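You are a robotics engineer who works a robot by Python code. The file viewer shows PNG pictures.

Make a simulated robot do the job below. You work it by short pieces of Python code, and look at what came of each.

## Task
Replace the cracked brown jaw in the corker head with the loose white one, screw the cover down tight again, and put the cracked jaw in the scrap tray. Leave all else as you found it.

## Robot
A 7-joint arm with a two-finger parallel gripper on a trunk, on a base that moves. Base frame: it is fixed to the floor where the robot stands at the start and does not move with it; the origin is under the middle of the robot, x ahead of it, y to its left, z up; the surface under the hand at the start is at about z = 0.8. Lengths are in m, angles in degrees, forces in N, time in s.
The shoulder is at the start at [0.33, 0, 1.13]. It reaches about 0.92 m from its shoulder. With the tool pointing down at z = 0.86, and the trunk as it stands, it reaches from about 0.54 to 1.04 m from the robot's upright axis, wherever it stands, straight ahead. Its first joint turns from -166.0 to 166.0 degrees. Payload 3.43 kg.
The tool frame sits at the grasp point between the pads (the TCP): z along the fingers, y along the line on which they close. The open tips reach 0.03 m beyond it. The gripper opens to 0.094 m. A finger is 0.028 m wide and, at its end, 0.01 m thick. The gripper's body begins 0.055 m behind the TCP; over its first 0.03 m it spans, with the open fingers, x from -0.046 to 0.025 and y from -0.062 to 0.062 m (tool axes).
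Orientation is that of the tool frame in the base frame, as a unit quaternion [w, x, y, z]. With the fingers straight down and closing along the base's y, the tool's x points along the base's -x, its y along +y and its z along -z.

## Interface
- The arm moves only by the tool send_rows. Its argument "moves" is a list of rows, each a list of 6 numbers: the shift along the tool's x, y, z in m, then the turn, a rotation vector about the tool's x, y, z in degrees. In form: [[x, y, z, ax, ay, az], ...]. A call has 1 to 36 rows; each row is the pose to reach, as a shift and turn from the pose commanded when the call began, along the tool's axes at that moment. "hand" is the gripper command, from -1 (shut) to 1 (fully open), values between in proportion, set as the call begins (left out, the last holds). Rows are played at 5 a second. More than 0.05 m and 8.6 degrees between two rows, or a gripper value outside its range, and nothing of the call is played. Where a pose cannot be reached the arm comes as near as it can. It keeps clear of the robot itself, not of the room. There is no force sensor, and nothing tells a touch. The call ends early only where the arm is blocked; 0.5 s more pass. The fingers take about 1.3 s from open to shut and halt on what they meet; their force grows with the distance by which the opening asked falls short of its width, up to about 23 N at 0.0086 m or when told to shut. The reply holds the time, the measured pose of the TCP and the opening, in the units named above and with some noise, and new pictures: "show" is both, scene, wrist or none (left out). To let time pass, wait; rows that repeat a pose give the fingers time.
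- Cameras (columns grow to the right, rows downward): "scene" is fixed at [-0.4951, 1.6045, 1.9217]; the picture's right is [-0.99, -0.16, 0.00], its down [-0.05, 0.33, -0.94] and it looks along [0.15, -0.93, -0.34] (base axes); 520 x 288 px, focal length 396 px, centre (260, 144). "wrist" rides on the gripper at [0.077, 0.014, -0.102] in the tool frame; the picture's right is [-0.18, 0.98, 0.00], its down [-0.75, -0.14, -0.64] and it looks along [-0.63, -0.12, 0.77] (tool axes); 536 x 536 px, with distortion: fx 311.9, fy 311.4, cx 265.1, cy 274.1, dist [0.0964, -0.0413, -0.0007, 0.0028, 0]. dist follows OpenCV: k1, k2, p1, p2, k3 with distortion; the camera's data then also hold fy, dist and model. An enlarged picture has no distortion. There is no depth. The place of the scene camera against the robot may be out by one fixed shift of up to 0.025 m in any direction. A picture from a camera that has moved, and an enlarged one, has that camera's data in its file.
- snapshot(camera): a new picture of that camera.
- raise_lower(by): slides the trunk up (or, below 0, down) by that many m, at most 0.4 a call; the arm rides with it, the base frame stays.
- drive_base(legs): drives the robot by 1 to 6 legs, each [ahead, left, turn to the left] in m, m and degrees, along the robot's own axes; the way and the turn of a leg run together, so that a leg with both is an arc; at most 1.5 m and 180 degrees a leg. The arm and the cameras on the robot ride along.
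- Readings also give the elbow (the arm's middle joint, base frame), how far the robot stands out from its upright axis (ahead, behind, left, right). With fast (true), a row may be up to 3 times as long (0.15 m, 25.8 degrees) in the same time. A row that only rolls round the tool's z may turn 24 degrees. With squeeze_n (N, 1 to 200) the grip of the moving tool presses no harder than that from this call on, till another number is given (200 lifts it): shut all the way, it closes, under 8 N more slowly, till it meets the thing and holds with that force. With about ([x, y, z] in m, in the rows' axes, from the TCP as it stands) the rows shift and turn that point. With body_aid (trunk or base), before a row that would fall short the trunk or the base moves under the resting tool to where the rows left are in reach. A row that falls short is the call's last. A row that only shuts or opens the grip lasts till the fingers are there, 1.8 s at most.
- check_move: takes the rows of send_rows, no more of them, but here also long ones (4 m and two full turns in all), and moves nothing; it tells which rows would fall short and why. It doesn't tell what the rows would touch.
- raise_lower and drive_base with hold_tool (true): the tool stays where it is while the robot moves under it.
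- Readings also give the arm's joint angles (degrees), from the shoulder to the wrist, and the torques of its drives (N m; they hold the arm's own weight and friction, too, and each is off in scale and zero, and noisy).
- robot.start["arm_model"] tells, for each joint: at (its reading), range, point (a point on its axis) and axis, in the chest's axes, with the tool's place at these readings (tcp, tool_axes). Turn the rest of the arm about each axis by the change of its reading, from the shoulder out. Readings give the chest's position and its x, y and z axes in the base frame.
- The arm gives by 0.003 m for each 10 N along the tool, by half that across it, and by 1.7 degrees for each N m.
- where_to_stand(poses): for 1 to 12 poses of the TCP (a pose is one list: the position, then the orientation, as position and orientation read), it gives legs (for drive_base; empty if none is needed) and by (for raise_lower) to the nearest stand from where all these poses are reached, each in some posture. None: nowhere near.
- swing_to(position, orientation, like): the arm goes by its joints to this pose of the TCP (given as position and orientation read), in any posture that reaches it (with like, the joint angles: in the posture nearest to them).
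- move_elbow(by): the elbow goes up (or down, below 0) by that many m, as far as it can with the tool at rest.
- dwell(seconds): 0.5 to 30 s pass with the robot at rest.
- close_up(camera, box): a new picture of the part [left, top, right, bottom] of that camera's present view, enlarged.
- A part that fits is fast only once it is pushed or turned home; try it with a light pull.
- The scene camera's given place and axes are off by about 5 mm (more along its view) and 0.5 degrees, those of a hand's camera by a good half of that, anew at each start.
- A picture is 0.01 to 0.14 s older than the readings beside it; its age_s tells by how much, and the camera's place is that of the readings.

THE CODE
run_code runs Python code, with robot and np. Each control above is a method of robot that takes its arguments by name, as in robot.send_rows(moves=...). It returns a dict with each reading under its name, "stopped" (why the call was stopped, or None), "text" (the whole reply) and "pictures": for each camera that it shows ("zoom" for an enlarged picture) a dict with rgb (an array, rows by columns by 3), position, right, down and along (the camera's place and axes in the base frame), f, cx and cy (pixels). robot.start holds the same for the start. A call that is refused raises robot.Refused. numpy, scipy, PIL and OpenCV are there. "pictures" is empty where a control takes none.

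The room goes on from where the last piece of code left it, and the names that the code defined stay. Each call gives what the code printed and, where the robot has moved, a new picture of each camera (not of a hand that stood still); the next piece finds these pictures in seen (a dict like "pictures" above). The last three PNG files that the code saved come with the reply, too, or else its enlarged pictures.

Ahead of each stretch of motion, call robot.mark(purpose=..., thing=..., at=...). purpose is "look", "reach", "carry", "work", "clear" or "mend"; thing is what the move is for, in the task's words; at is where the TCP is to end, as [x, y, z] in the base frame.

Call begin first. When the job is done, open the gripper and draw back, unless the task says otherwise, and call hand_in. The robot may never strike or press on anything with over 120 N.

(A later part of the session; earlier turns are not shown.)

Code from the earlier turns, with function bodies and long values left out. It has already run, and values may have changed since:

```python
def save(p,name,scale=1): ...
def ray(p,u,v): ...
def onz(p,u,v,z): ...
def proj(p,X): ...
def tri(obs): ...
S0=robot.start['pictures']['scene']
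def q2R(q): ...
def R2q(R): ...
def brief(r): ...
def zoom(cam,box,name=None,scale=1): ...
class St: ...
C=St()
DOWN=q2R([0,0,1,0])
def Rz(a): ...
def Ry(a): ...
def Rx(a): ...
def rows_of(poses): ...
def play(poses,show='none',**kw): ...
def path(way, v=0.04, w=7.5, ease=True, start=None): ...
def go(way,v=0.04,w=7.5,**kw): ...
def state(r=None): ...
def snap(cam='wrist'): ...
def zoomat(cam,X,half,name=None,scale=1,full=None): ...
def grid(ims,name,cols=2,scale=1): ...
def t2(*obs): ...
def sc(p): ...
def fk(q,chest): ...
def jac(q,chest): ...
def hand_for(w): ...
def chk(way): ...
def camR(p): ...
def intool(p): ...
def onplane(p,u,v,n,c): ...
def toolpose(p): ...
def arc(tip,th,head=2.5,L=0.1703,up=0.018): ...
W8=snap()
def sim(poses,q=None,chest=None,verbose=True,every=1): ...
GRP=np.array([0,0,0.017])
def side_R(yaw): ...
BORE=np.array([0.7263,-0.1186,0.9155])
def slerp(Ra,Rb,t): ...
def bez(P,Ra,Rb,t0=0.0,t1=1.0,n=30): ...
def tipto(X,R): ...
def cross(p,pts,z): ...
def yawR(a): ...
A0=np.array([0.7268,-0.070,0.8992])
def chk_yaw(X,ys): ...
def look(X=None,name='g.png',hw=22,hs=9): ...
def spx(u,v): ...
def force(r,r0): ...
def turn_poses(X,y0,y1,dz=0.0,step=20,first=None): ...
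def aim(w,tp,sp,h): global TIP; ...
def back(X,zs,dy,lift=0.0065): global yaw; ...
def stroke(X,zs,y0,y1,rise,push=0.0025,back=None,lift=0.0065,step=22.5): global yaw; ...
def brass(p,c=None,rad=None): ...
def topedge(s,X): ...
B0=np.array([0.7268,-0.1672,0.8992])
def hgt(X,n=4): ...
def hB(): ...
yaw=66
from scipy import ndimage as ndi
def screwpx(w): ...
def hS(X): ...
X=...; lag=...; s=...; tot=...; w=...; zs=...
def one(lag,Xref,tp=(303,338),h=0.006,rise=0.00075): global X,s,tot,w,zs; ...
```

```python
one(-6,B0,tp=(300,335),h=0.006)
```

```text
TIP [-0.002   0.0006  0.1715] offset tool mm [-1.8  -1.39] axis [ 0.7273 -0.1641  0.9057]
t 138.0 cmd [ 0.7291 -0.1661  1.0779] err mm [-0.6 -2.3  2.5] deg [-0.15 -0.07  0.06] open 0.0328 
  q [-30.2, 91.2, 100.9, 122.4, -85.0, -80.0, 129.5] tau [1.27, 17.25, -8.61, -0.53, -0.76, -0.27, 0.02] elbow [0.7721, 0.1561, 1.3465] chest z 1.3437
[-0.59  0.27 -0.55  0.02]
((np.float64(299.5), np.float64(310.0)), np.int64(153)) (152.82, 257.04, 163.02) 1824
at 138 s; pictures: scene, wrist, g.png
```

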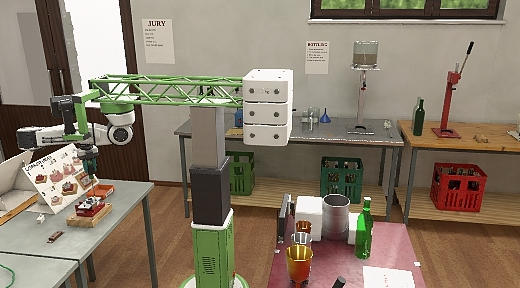

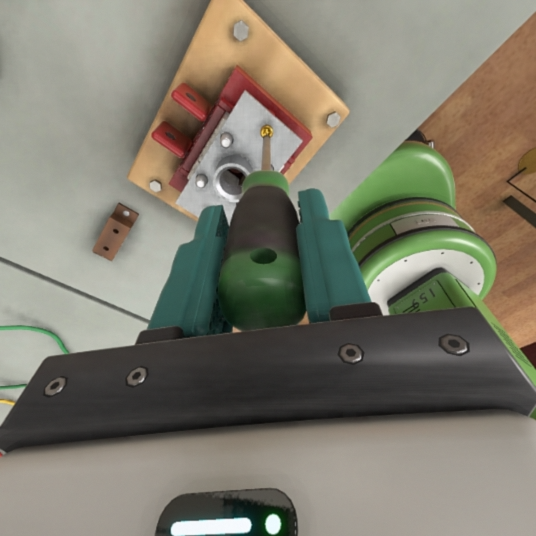

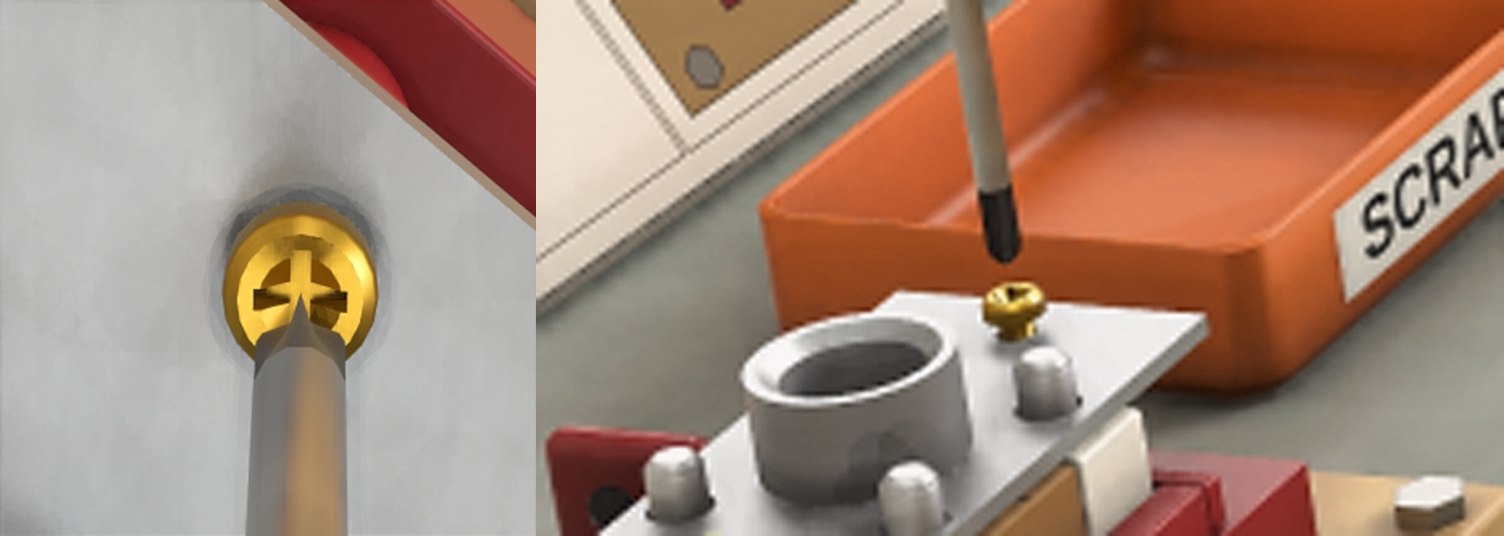

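```python
XB=X.copy();zB=zs
robot.mark(purpose='carry',thing='screwdriver',at=[0.744,-0.117,1.009])
p1,R1=tipto([0.7272,-0.1172,0.93],yawR(-76))
P=bez([C.p,C.p+[0,0,0.03],p1+[0,-0.02,0.015],p1],C.R,C.R,n=20)
way=[(p,yawR(yaw+(-76-yaw)*k/20)) for k,(p,R) in enumerate(P,1)]
r=go(way,v=0.02,w=20,fast=True);state();yaw=-76
w,s=look(BORE)
```

```text
t 140.5 cmd [ 0.7261 -0.1154  1.1015] err mm [-1.1 -0.2  1.2] deg [-0.07 -0.09  0.06] open 0.0328 
  q [-40.5, 89.9, 96.9, 127.6, -85.6, -84.5, -11.3] tau [1.21, 15.7, -8.46, 0.99, -0.76, -0.35, -0.12] elbow [0.7388, 0.2105, 1.3417] chest z 1.3464
at 140 s; pictures: scene, wrist, g.png
```

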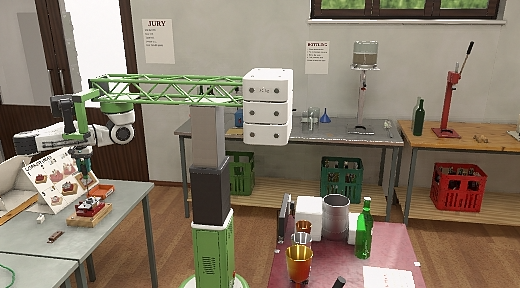

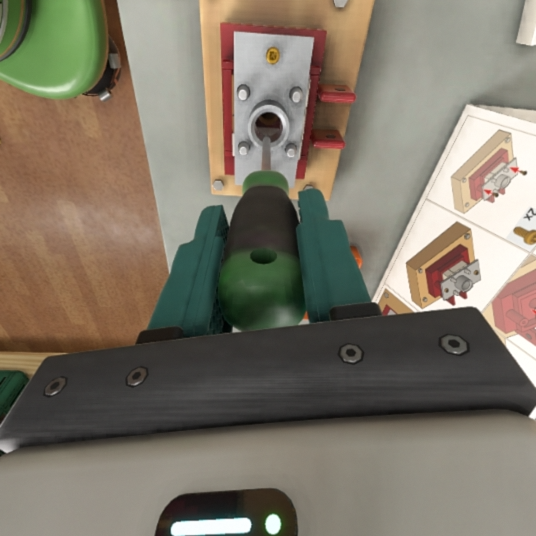

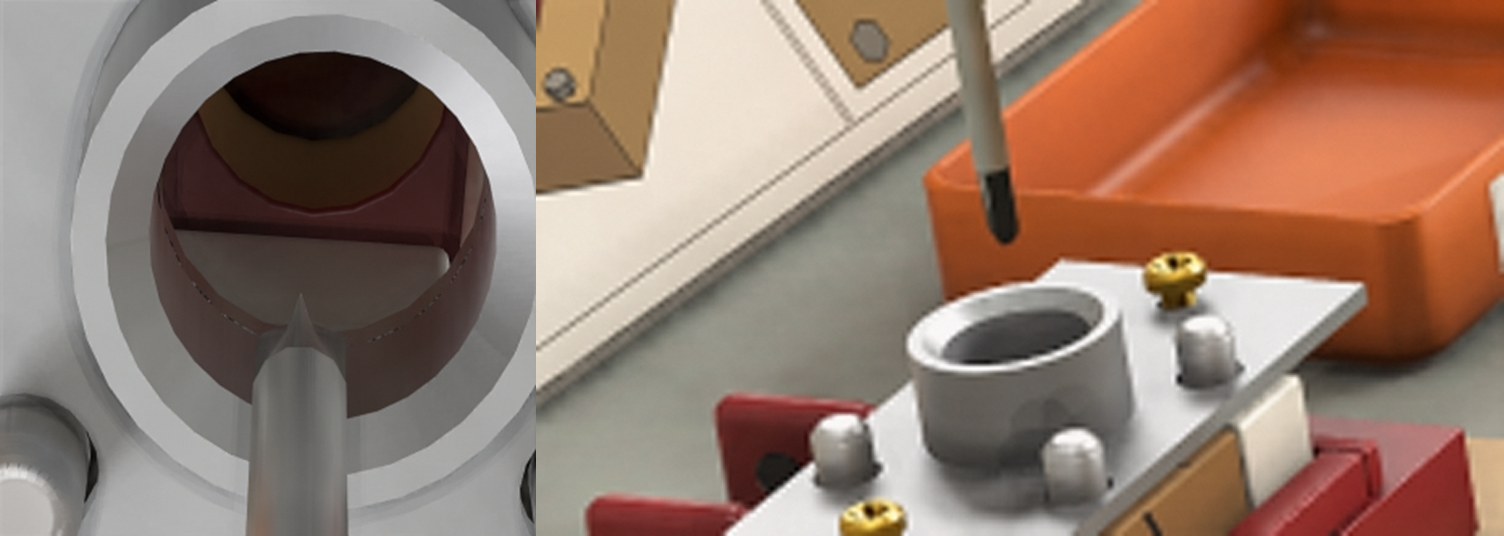

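```python
r=robot.raise_lower(by=-0.078);C.p=C.p+[0,0,-0.078];C.last=r;state();r0=r
Rl=Ry(6)@yawR(-76)
r=go([tipto([0.7275,-0.1168,0.8385],Rl)],v=0.008,w=3);state();print(force(r,r0))
robot.mark(purpose='reach',thing='screwdriver',at=[0.748,-0.099,1.007])
r=play([(C.p,C.R)],hand=hand_for(0.075));state()
Wb2=snap();Wbz2=zoom('wrist',[150,80,410,340],'a.png',2);Sx=zoom('scene',[65,165,125,215],'c.png',2)
```

```text
t 141.9 cmd [ 0.7261 -0.1154  1.0235] err mm [-1.   0.   1.4] deg [ 0.    0.   -0.03] open 0.0328 
  q [-40.4, 90.7, 96.5, 127.5, -86.5, -84.4, -11.1] tau [1.41, 15.48, -8.27, -0.13, -0.78, -0.11, -0.05] elbow [0.7365, 0.2105, 1.2629] chest z 1.2644
t 143.2 cmd [ 0.7443 -0.115   1.0092] err mm [-0.  -0.4  2.9] deg [-0.11  0.19 -0.01] open 0.0328 
  q [-40.5, 88.2, 98.1, 120.1, -90.5, -84.9, -3.5] tau [0.68, 15.73, -6.42, 0.71, -0.49, -0.36, 0.07] elbow [0.7369, 0.2113, 1.2482] chest z 1.2645
[ 0.43 -0.79  3.62  0.12]
t 144.3 cmd [ 0.7443 -0.115   1.0092] err mm [-0.1 -0.3  1.3] deg [-0.02  0.12 -0.01] open 0.0748 
  q [-40.5, 88.0, 98.2, 120.1, -90.2, -84.9, -3.5] tau [0.81, 17.28, -8.81, 0.23, -0.91, -0.24, -0.08] elbow [0.735, 0.214, 1.2461] chest z 1.2644
at 144 s; pictures: scene, wrist, a.png, c.png
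```

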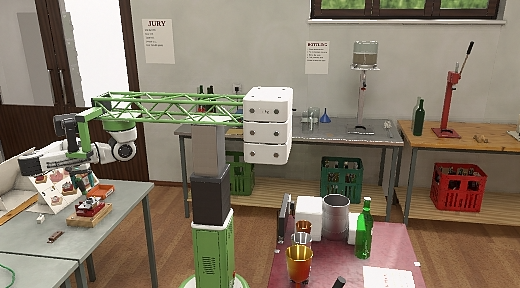

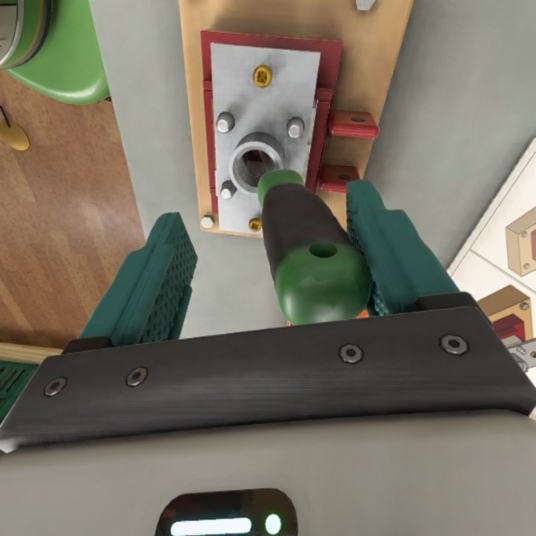

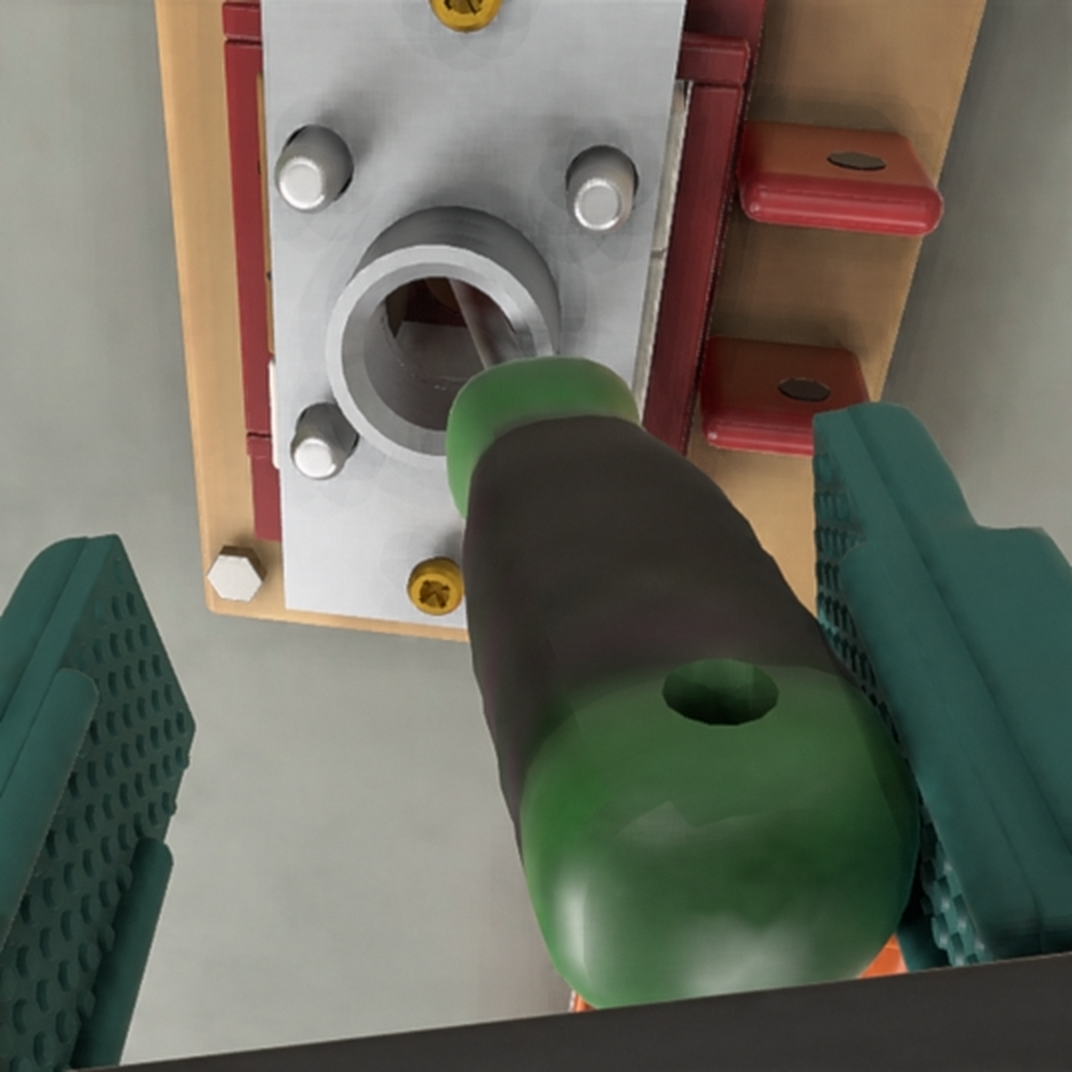

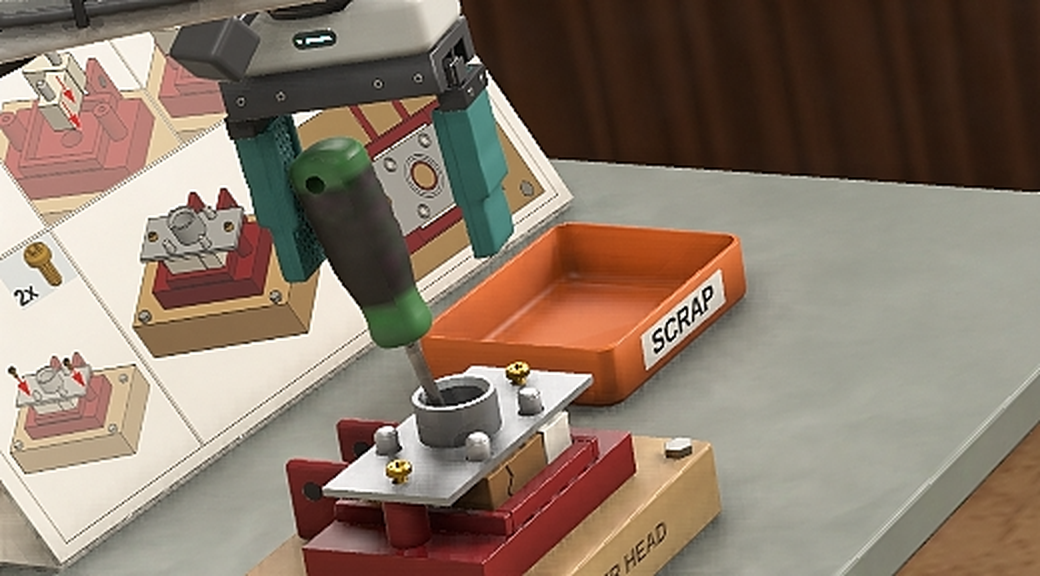

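```python
pT,RT=toolpose(Wb2);I=intool(Wbz2)
Xh,e=tri([(sc(Sx),315/2,184/2),(Wbz2,360,346)]);print('hole',Xh,e,RT.T@(Xh-pT))
print('butt sides',onz(I,522/2,830/2,-0.022),onz(I,918/2,820/2,-0.022))
print('front',onz(I,447/2,440/2,0.064),onz(I,640/2,425/2,0.064),onz(I,545/2,357/2,0.065))
# shaft: plane from wrist, plane from scene
def plane(p,a,b):
    o,d1=ray(p,*a);_,d2=ray(p,*b);n=np.cross(d1,d2);n/=np.linalg.norm(n);return n,n@o
def axis2(pl1,pl2,zs_):
    return [np.linalg.solve(np.array([pl1[0],pl2[0],[0,0,1]]),[pl1[1],pl2[1],z]) for z in zs_]
p1_=plane(Wbz2,(467/2,290/2),(720/2,825/2));p2_=plane(sc(Sx),(431/2,392/2),(328/2,160/2))
AX=axis2(p1_,p2_,[0.84,0.9125,1.0,1.035]);print(np.array(AX))
d=AX[2]-AX[0];print(np.degrees(np.arctan2(d[0],d[2])),np.degrees(np.arctan2(d[1],d[2])))
```

```text
hole [ 0.7632 -0.0933  1.0315] [0.0011, 0.0011] [ 0.0173  0.0205 -0.0226]
butt sides [ 0.0067  0.0047 -0.022 ] [ 0.002   0.0363 -0.022 ]
front [ 0.0022 -0.0041  0.064 ] [-0.0004  0.0217  0.064 ] [0.0107 0.0106 0.065 ]
[[ 0.7204 -0.1213  0.84  ]
 [ 0.7421 -0.123   0.9125]
 [ 0.7682 -0.1249  1.    ]
 [ 0.7787 -0.1257  1.035 ]]
16.65506921415869 -1.2806756020590433
at 144 s; pictures: none, as the robot has not moved
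```

```python
Pb=pT+RT@[0.002,0.0205,-0.022];Pf=pT+RT@[-0.001,0.009,0.065]
Pb=C.p+C.R@[0.002,0.0205,-0.022];Pf=C.p+C.R@[-0.001,0.009,0.065]
u=(Pb-Pf)/np.linalg.norm(Pb-Pf);print(u,Pb,Pf)
G1=Pb-u*0.025
def side_frame(u,d=(0,-1,0),tilt=3.0):
    x=-u;z=np.array(d,float);z-=x*(x@z);z/=np.linalg.norm(z);y=np.cross(z,x)
    return np.array([x,y,z]).T@Ry(tilt)
R1=side_frame(u);print(R1.T@(-u))
G0=C.p+C.R@GRP;R0=C.R.copy()
way=[]
for s_ in np.linspace(0,1,13)[1:]:
    R=slerp(R0,R1,s_);G=G0+(G1-G0)*min(1,s_*2.5)
    way.append((G-R@GRP,R))
ps=path(way);print(robot.check_move(moves=rows_of(ps))['text'])
r=play(ps,hand=hand_for(0.08));state()
Wa2=snap();Sx=zoom('scene',[65,165,125,215],'c.png',2)
```

```text
[0.2217 0.0648 0.973 ] [ 0.7659 -0.1081  1.029 ] [ 0.7465 -0.1138  0.9436]
[0.9986 0.     0.0523]
every row is in reach
t 147.6 cmd [ 0.7603 -0.0927  1.0045] err mm [ 0.7 -0.9  1.7] deg [-0.02  0.2   0.09] open 0.0794 
  q [-96.3, 33.8, 109.4, 106.6, -121.3, -70.9, 73.6] tau [1.06, 6.71, -5.16, 6.8, -0.87, -0.1, -0.05] elbow [0.4446, 0.1977, 0.9524] chest z 1.2667
at 148 s; pictures: scene, wrist, c.png
```

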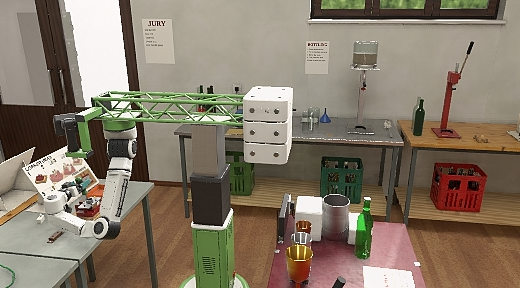

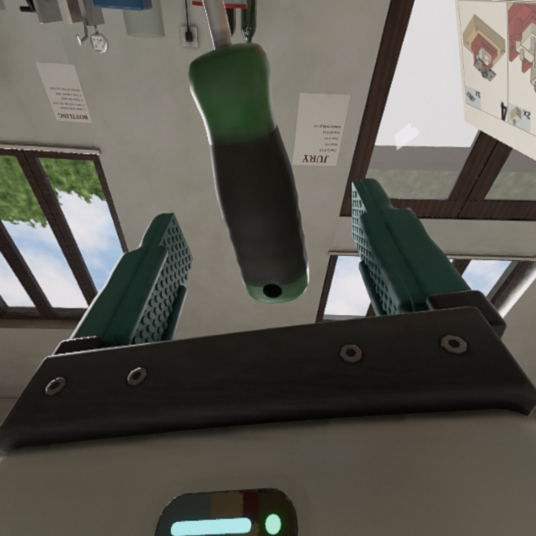

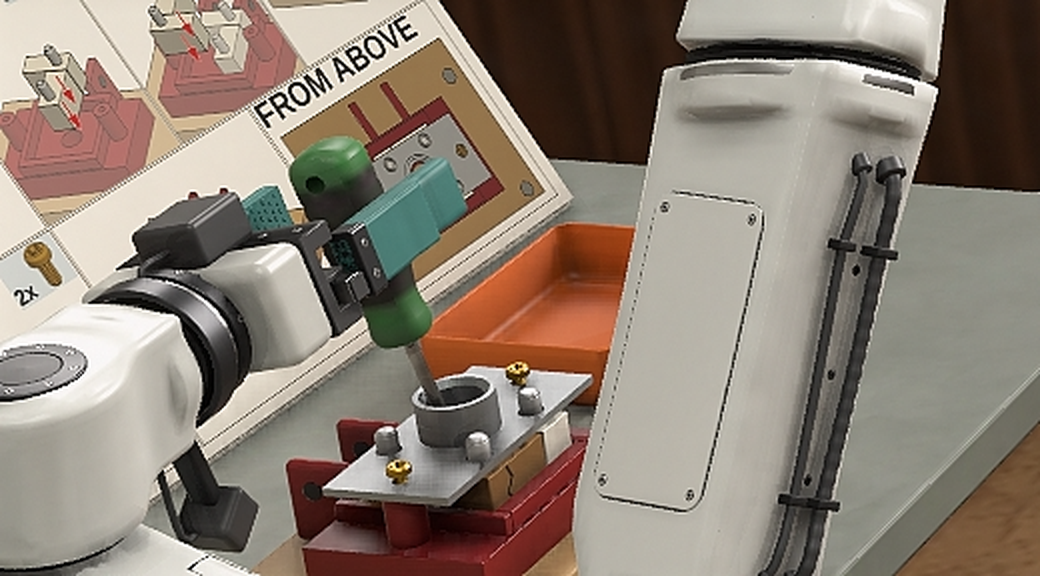

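```python
r=play([(C.p+C.R@[0.003,0.0005,0],C.R)]*6,hand=-1);state()
W10=snap();Sx=zoom('scene',[65,165,125,215],'c.png',2)
grid([W8,W10],'a.png')
```

```text
t 148.9 cmd [ 0.7602 -0.0928  1.0015] err mm [ 0.5 -0.8  2.2] deg [-0.07 -0.09  0.16] open 0.0327 
  q [-96.6, 33.6, 109.7, 106.3, -121.1, -71.1, 74.2] tau [0.3, 6.31, -4.89, 7.66, -1.11, -0.18, 0.06] elbow [0.4428, 0.196, 0.9504] chest z 1.2667
at 149 s; pictures: scene, wrist, c.png, a.png
```

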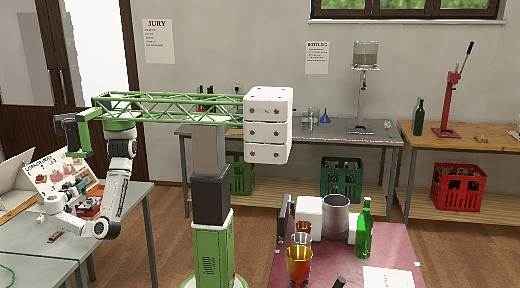

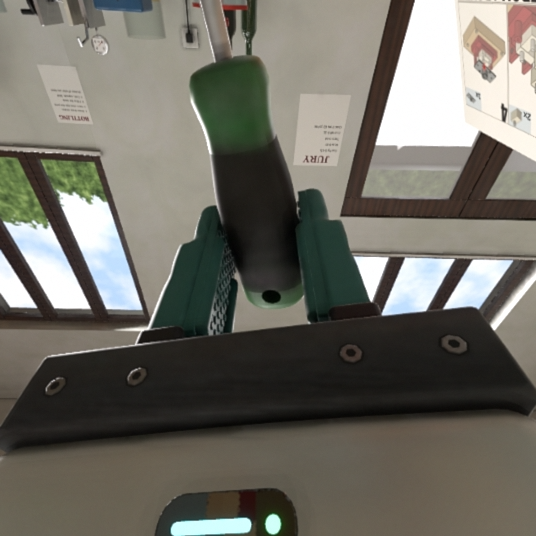

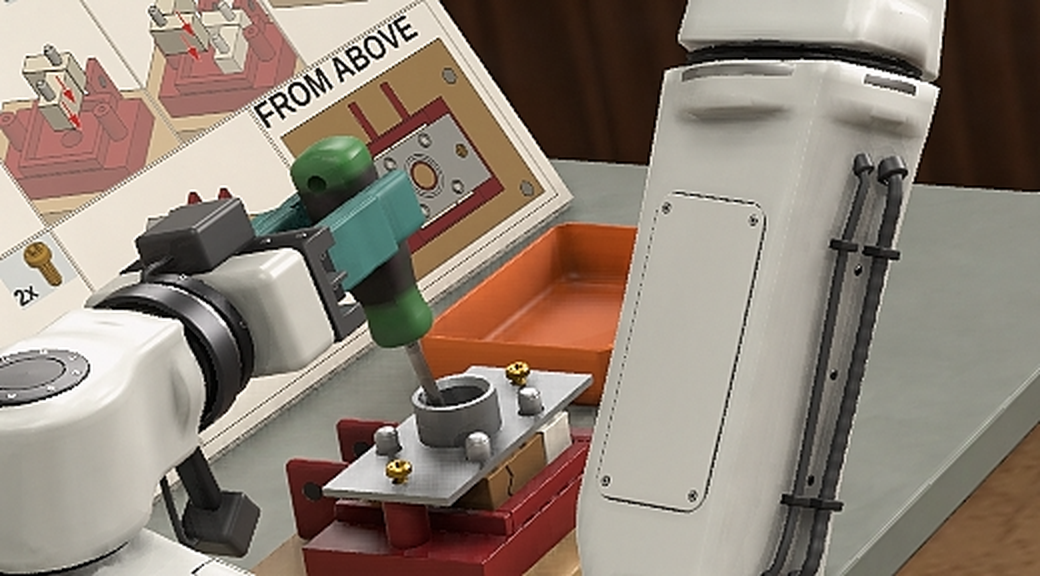

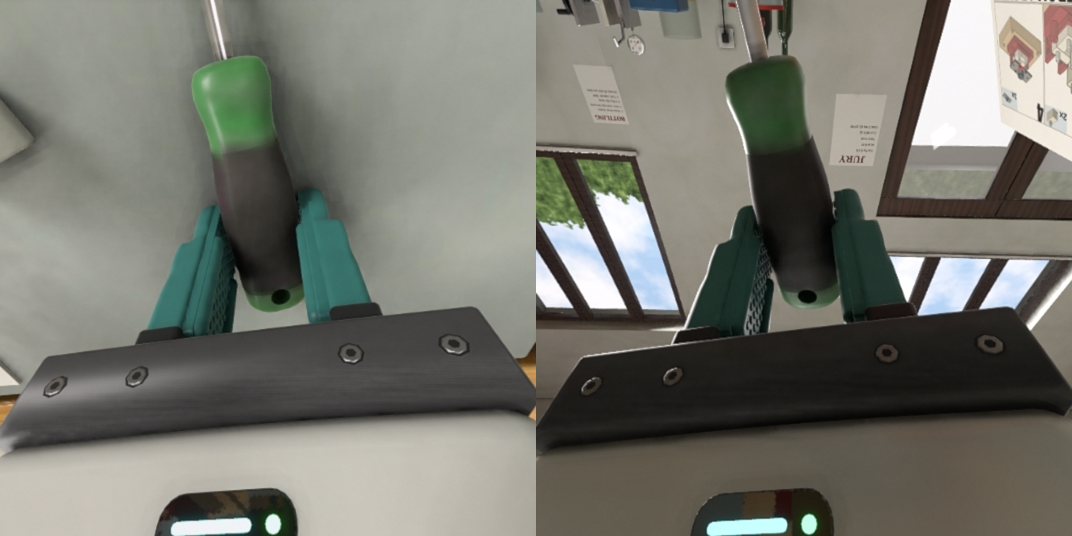

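```python
TIP=np.array([0.168,-0.0038,0.0265]);ax=(TIP-GRP)/np.linalg.norm(TIP-GRP)
Rs=side_R(-90)
print(C.p+C.R@TIP)
robot.mark(purpose='carry',thing='screwdriver',at=[1.029,0.074,0.833])
def out_and_home():
    a=tipto([0.7245,-0.1178,0.855],slerp(C.R,Rs,0.45));b=tipto([0.727,-0.1160,0.885],Rs);c=tipto([0.727,-0.1160,0.93],Rs)
    Rh=Rz(1.5)@DOWN
    return [a,b,c]+bez([c[0],[0.76,-0.03,1.2],[1.02,0.08,1.02],[1.029,0.0745,0.841]],Rs,Rh,0.05,0.9)
way=out_and_home()
ps=path(way[:3],v=0.025,w=5,ease=False)+path(way[3:],start=way[2])
print(np.round([p+R@TIP for p,R in ps],3));print(robot.check_move(moves=rows_of(ps))['text'])
r=play(ps);state();r0=r
S9=zoom('scene',[0,212,50,240],'c.png',2)
```

```text
[ 0.7192 -0.1214  0.8388]
[[ 0.723 -0.119  0.85 ]
 [ 0.725 -0.117  0.865]
 [ 0.727 -0.116  0.883]
 [ 0.727 -0.116  0.906]
 [ 0.727 -0.116  0.93 ]
 [ 0.733 -0.103  0.944]
 [ 0.74  -0.073  0.956]
 [ 0.745 -0.048  0.96 ]
 [ 0.749 -0.026  0.961]
 [ 0.753 -0.006  0.961]
 [ 0.757  0.011  0.96 ]
 [ 0.761  0.026  0.959]
 [ 0.766  0.039  0.958]
 [ 0.771  0.05   0.956]
 [ 0.776  0.059  0.953]
 [ 0.783  0.066  0.95 ]
 [ 0.791  0.07   0.945]
 [ 0.8    0.073  0.938]
 [ 0.811  0.073  0.929]
 [ 0.823  0.072  0.916]
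 [ 0.837  0.069  0.898]
 [ 0.85   0.065  0.872]
 [ 0.859  0.066  0.834]
 [ 0.861  0.066  0.814]]
every row is in reach
t 154.2 cmd [1.029  0.0745 0.841 ] err mm [0.  0.4 0.9] deg [-0.23  0.23  0.33] open 0.0325 
  q [-36.5, 74.6, 103.1, 49.3, -86.5, -70.3, -17.0] tau [-0.05, 26.01, -6.89, 0.17, -0.79, -0.25, -0.1] elbow [0.7388, 0.1821, 1.1605] chest z 1.2668
at 154 s; pictures: scene, wrist, c.png
```

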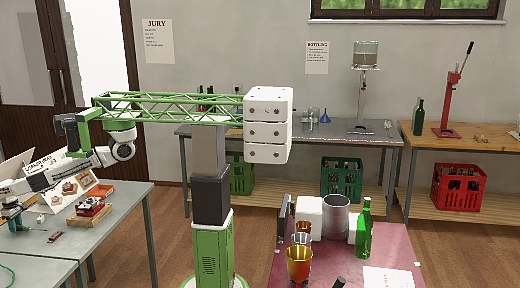

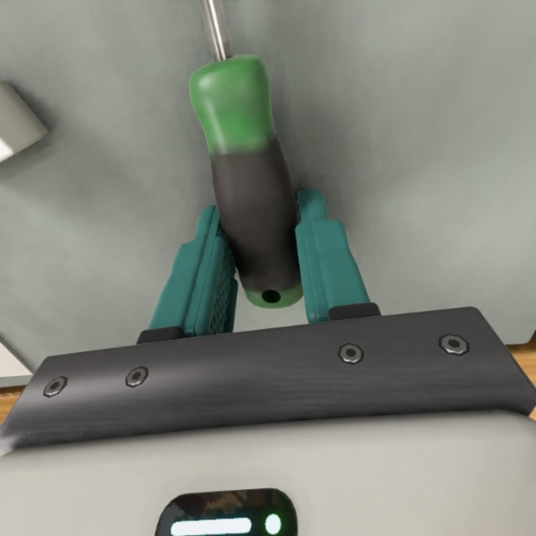

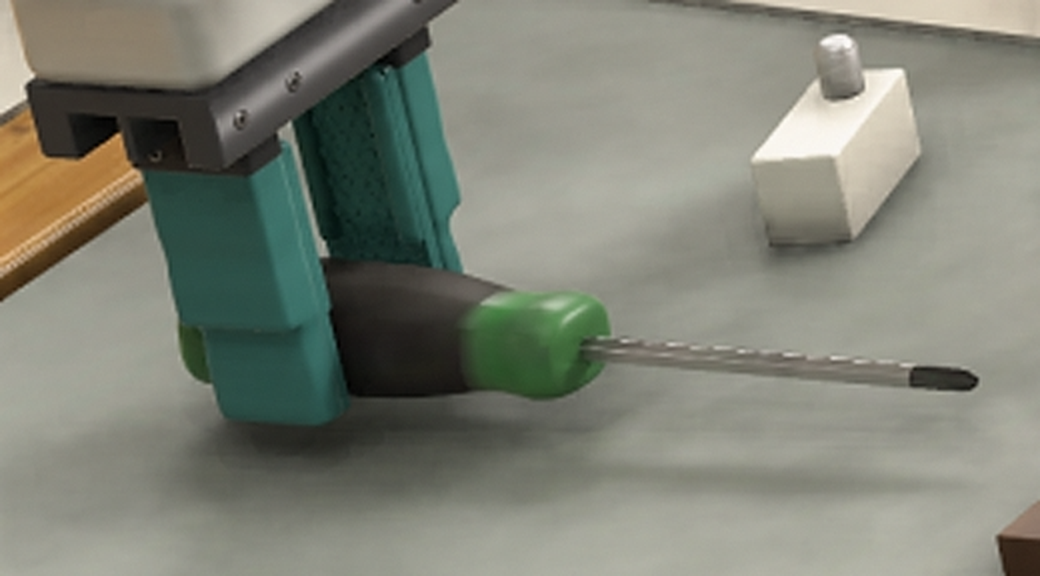

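```python
Rh=Rz(1.5)@Ry(-1.0)@DOWN
print((Rh@np.array([0.168,-0.0038,0.0225])))
r=go([([1.029,0.0745,0.8322],Rh)],v=0.009);state();print(force(r,r0))
robot.mark(purpose='clear',thing='screwdriver',at=[1.029,0.0745,0.88])
r=play([(C.p,C.R)],hand=hand_for(0.05));state()
Wl=snap()
robot.mark(purpose='reach',thing='cover screw',at=[0.7275,-0.068,0.928])
r=go([([1.027,0.0745,0.875],DOWN)],v=0.03)
Wl2=snap()
r=go(bez([C.p,[1.0,0.07,0.97],[0.7275,-0.068,1.01],[0.7275,-0.068,0.945]],DOWN,DOWN),hand=hand_for(0.024));state()
Ws=snap();Wsz=zoom('wrist',[205,135,325,255],'a.png',2)
u,v=proj(sc(S0),A0)[0];Ss=zoom('scene',[u-16,v-12,u+16,v+6],'c.png',2)
```

```text
[-0.1674 -0.0082 -0.0254]
t 155.3 cmd [1.029  0.0745 0.8322] err mm [-0.2  0.5  1.9] deg [ 0.1  -0.03  0.33] open 0.0325 
  q [-36.8, 74.0, 103.2, 49.7, -85.4, -68.8, -17.5] tau [0.07, 22.14, -6.76, 0.69, -0.64, -0.4, -0.21] elbow [0.7367, 0.1824, 1.1542] chest z 1.2668
[3.69 0.99 4.25 0.02]
t 156.1 cmd [1.029  0.0745 0.8322] err mm [-1.4 -0.9 -0.2] deg [ 0.1  -0.03  0.33] open 0.0506 
  q [-36.9, 73.9, 103.3, 49.9, -85.3, -68.7, -17.6] tau [0.91, 25.77, -7.38, 0.27, -0.88, -0.25, 0.04] elbow [0.7365, 0.1856, 1.1534] chest z 1.2667
t 159.7 cmd [ 0.7275 -0.068   0.945 ] err mm [-0.8 -0.9  2.7] deg [ 0.   -0.11  0.11] open 0.0246 
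  q [-50.8, 78.5, 103.5, 127.0, -72.8, -86.3, -78.2] tau [0.09, 14.55, -7.97, 1.33, -0.94, -0.1, 0.09] elbow [0.6865, 0.2561, 1.1864] chest z 1.267
at 160 s; pictures: scene, wrist, a.png, c.png
```

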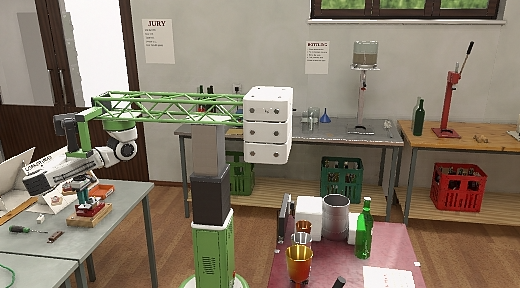

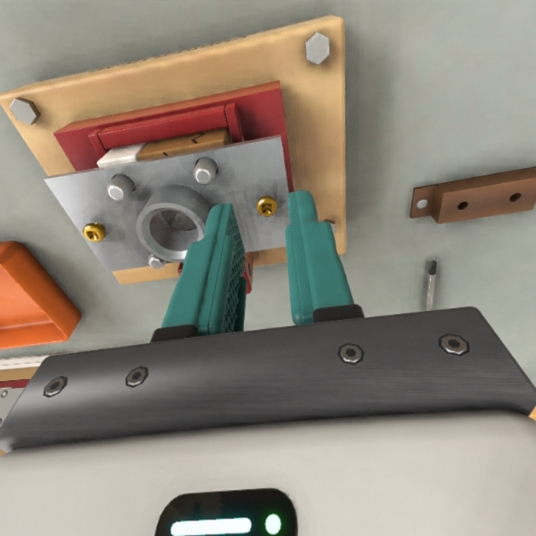

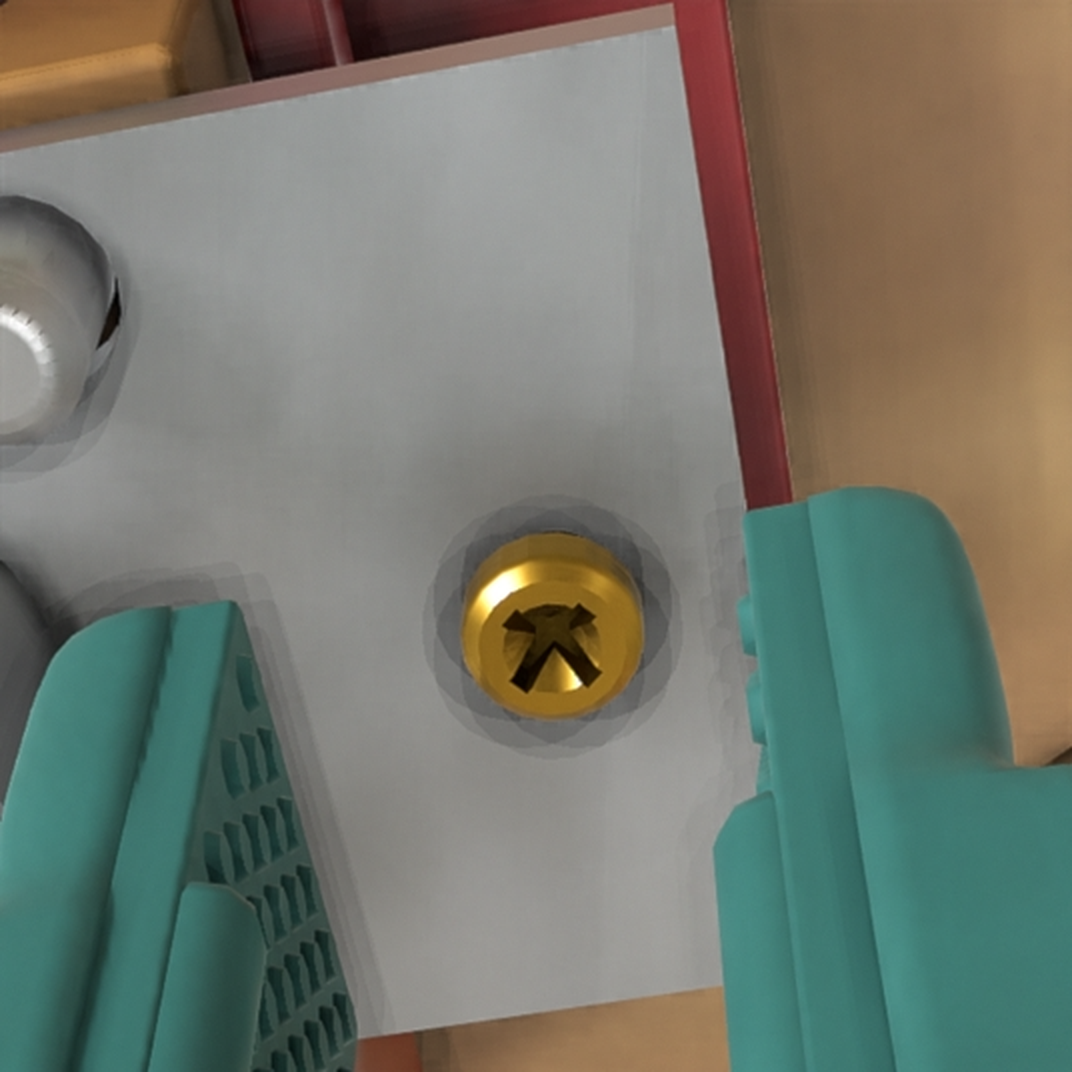

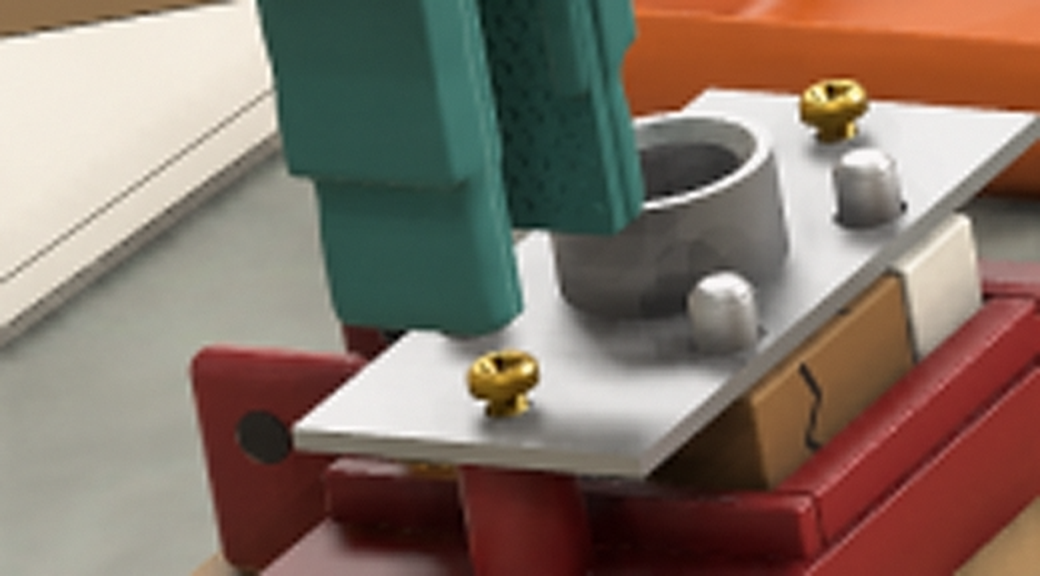

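```python
I=intool(Wsz)
st=onz(I,554/2,647/2,0.0437);print(st,'dia',onz(I,462/2,625/2,0.0465),onz(I,644/2,620/2,0.0465))
print('fingers',onz(I,236/2,602/2,0.03),onz(I,745/2,512/2,0.03))
d=C.R@(np.array([st[0]+0.0006,st[1]+0.0003,0]));print(d)
r0=C.last
r=go([([C.p[0]+d[0],C.p[1]+d[1],0.9257],DOWN)],v=0.011);state();print(force(r,r0))
Ws=snap();Wsz=zoom('wrist',[205,165,325,285],'a.png',2)
u,v=proj(sc(S0),A0)[0];Ss=zoom('scene',[u-16,v-12,u+16,v+6],'c.png',2)
```

```text
[0.0004 0.0008 0.0437] dia [ 0.0013 -0.0045  0.0465] [-0.0003  0.006   0.0465]
fingers [ 0.0132 -0.0137  0.03  ] [0.0133 0.0129 0.03  ]
[-0.001   0.0011  0.    ]
t 160.6 cmd [ 0.7265 -0.0669  0.9257] err mm [-0.1  0.2  1.5] deg [0.   0.   0.11] open 0.0246 
  q [-51.5, 76.8, 106.0, 125.9, -70.1, -85.1, -77.2] tau [0.55, 14.45, -7.23, 2.75, -0.72, -0.13, 0.09] elbow [0.681, 0.2592, 1.1724] chest z 1.267
[2.11 0.03 2.84 0.02]
at 161 s; pictures: scene, wrist, a.png, c.png
```

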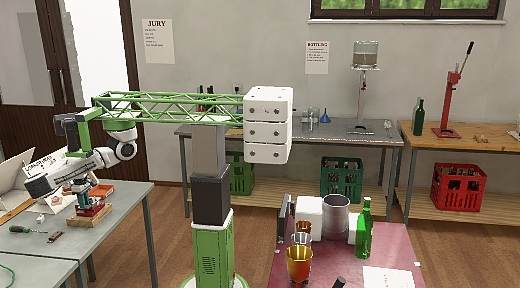

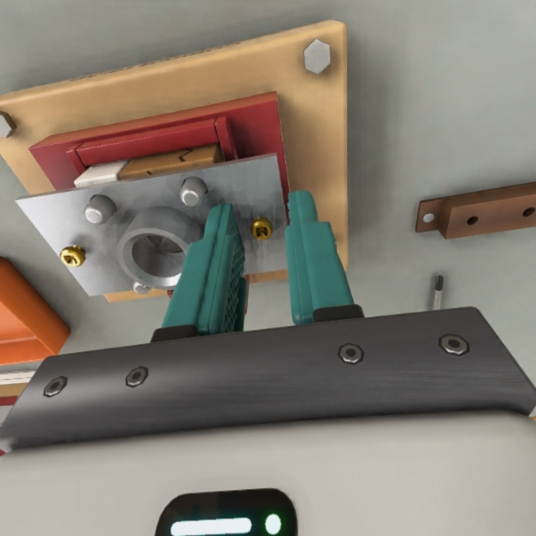

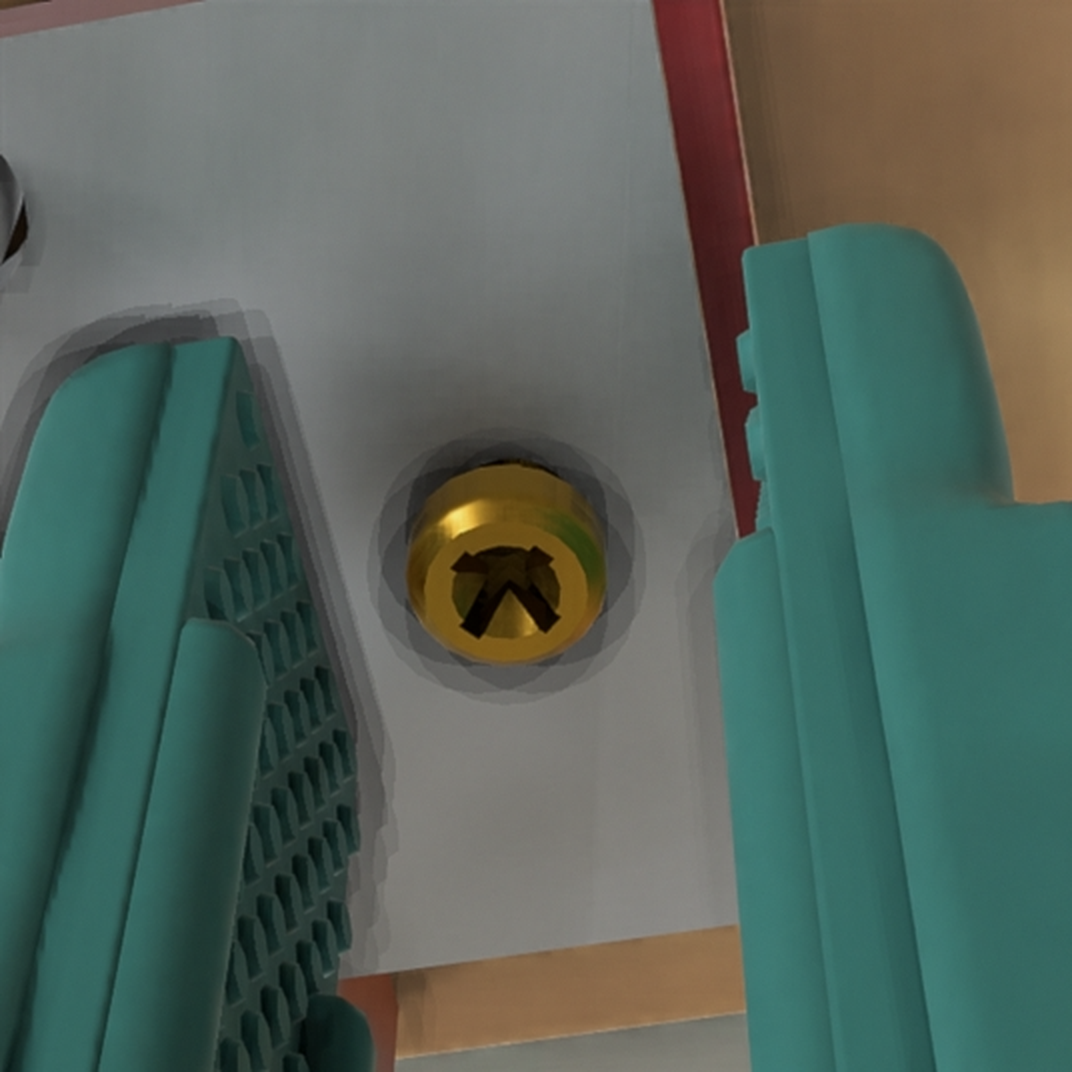

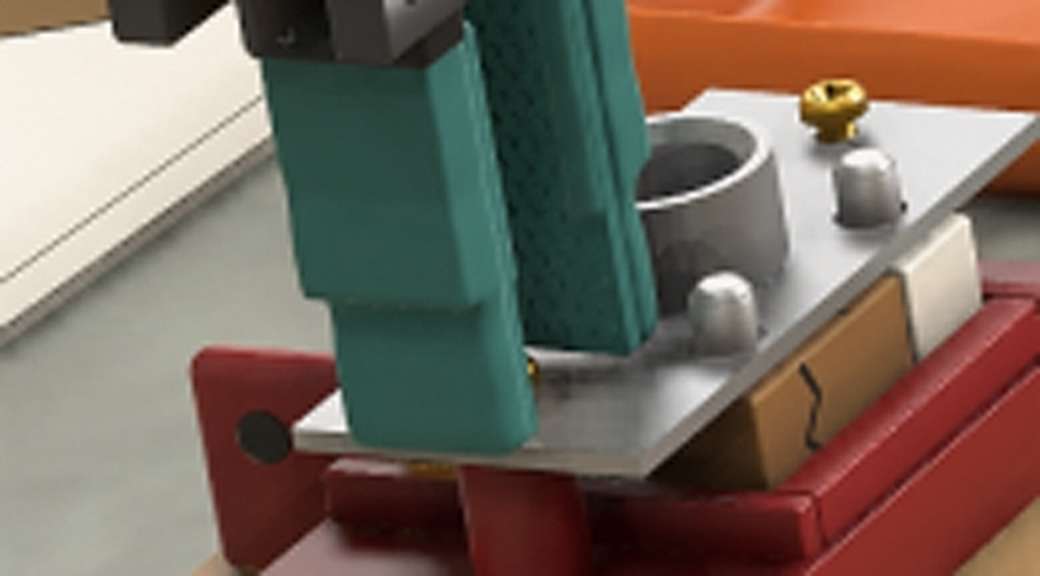

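```python
print(onz(intool(Wsz),507/2,592/2,0.0237))
r=play([(C.p+[0,-0.0005,0],C.R)],hand=-1);r=C.last;state();r0=r
Wg=zoom('wrist',[232,195,292,255])
pA=C.p.copy()
robot.mark(purpose='carry',thing='cover screw',at=[0.798,0.0754,0.847])
r=go([(C.p+[0,0,0.004],C.R)],v=0.004);state();print(force(r,r0))
Wg2=zoom('wrist',[232,195,292,255]);grid([Wg,Wg2],'g.png')
```

```text
[-0.0006 -0.002   0.0237]
t 161.3 cmd [ 0.7265 -0.0674  0.9257] err mm [-0.1 -0.8 -0.5] deg [-0.34  0.    0.  ] open 0.0097 
  q [-51.5, 76.7, 106.0, 125.8, -70.0, -84.9, -77.1] tau [-1.34, 16.21, -7.01, 1.88, -0.77, -0.94, -0.02] elbow [0.681, 0.2592, 1.1724] chest z 1.267
t 162.1 cmd [ 0.7265 -0.0674  0.9297] err mm [-1.5 -1.   2. ] deg [-0.23  0.11  0.11] open 0.0096 
  q [-51.3, 77.0, 105.5, 126.2, -70.5, -85.4, -77.5] tau [0.45, 15.66, -8.33, 1.64, -1.01, -0.19, 0.01] elbow [0.6833, 0.2556, 1.1736] chest z 1.267
[-1.77  3.41 -1.95  0.62]
at 162 s; pictures: scene, wrist, g.png
```

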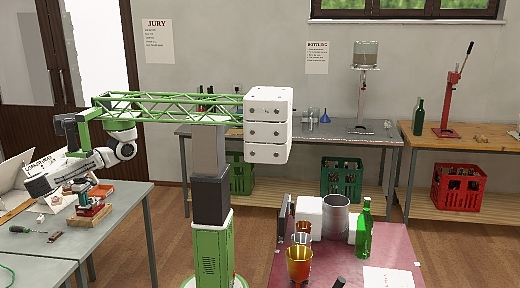

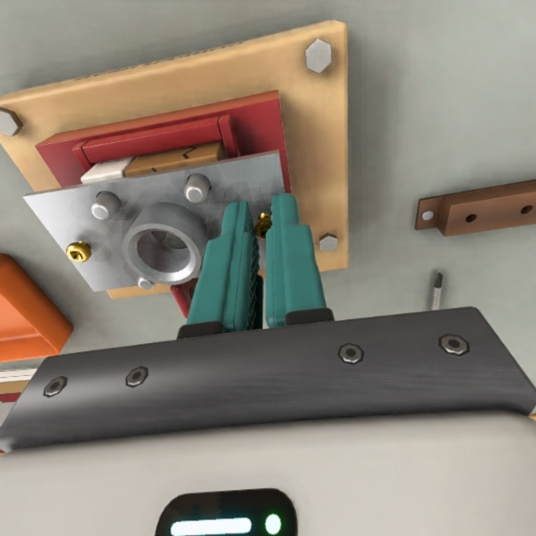

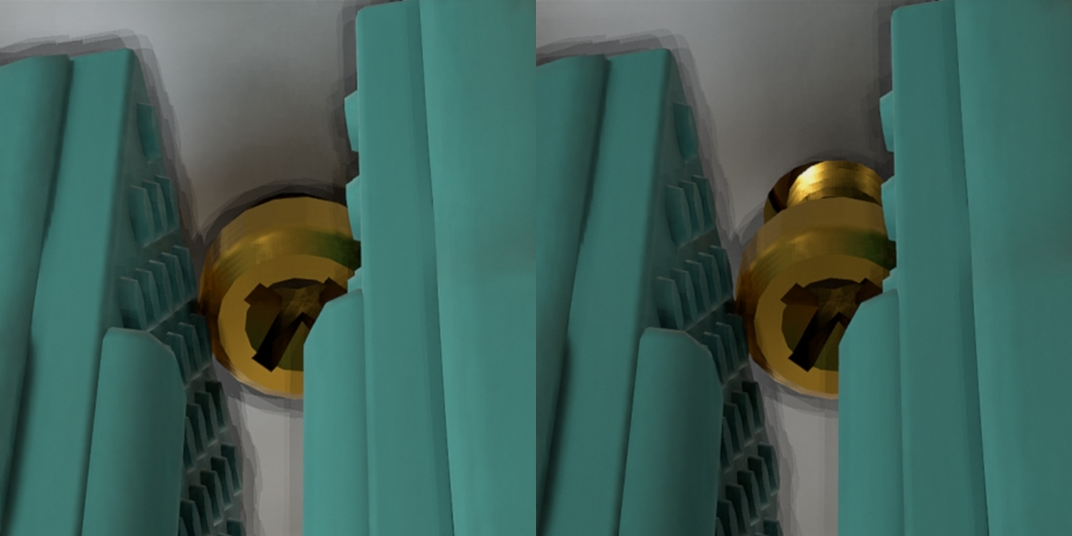

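```python
r=go([(C.p+[0,0,0.022],C.R)],v=0.012);state()
WhA=zoom('wrist',[232,175,292,235]);u,v=proj(sc(S0),A0)[0];Ss=zoom('scene',[u-16,v-14,u+16,v+4],'c.png',2)
H1=np.array([0.798,0.0754,0.818]);H2=np.array([0.7983,0.1115,0.818])
r=go(bez([C.p,C.p+[0.01,0.03,0.015],[0.798,0.0754,0.95],[0.798,0.0754,0.868]],DOWN,DOWN),v=0.035);state()
Wh=zoom('wrist',[232,175,292,235]);grid([WhA,Wh],'g.png')
u,v=proj(sc(S0),H1)[0];Sh1=zoom('scene',[u-16,v-12,u+16,v+6],'d.png',2)
```

```text
t 163.1 cmd [ 0.7265 -0.0674  0.9517] err mm [-0.3 -1.3  0.4] deg [-0.23  0.11  0.11] open 0.0096 
  q [-51.3, 78.5, 102.7, 127.5, -73.3, -87.1, -78.0] tau [0.6, 15.63, -8.26, 1.61, -0.98, -0.33, 0.06] elbow [0.6826, 0.2585, 1.1869] chest z 1.267
t 165.5 cmd [0.798  0.0754 0.868 ] err mm [-2.8 -1.9  0.1] deg [-0.23  0.11  0.11] open 0.0096 
  q [-68.2, 77.3, 111.0, 108.9, -70.8, -74.9, -45.7] tau [0.73, 17.7, -8.53, 1.82, -0.91, -0.34, 0.09] elbow [0.596, 0.3217, 1.175] chest z 1.2669
at 166 s; pictures: scene, wrist, c.png, g.png, d.png
```

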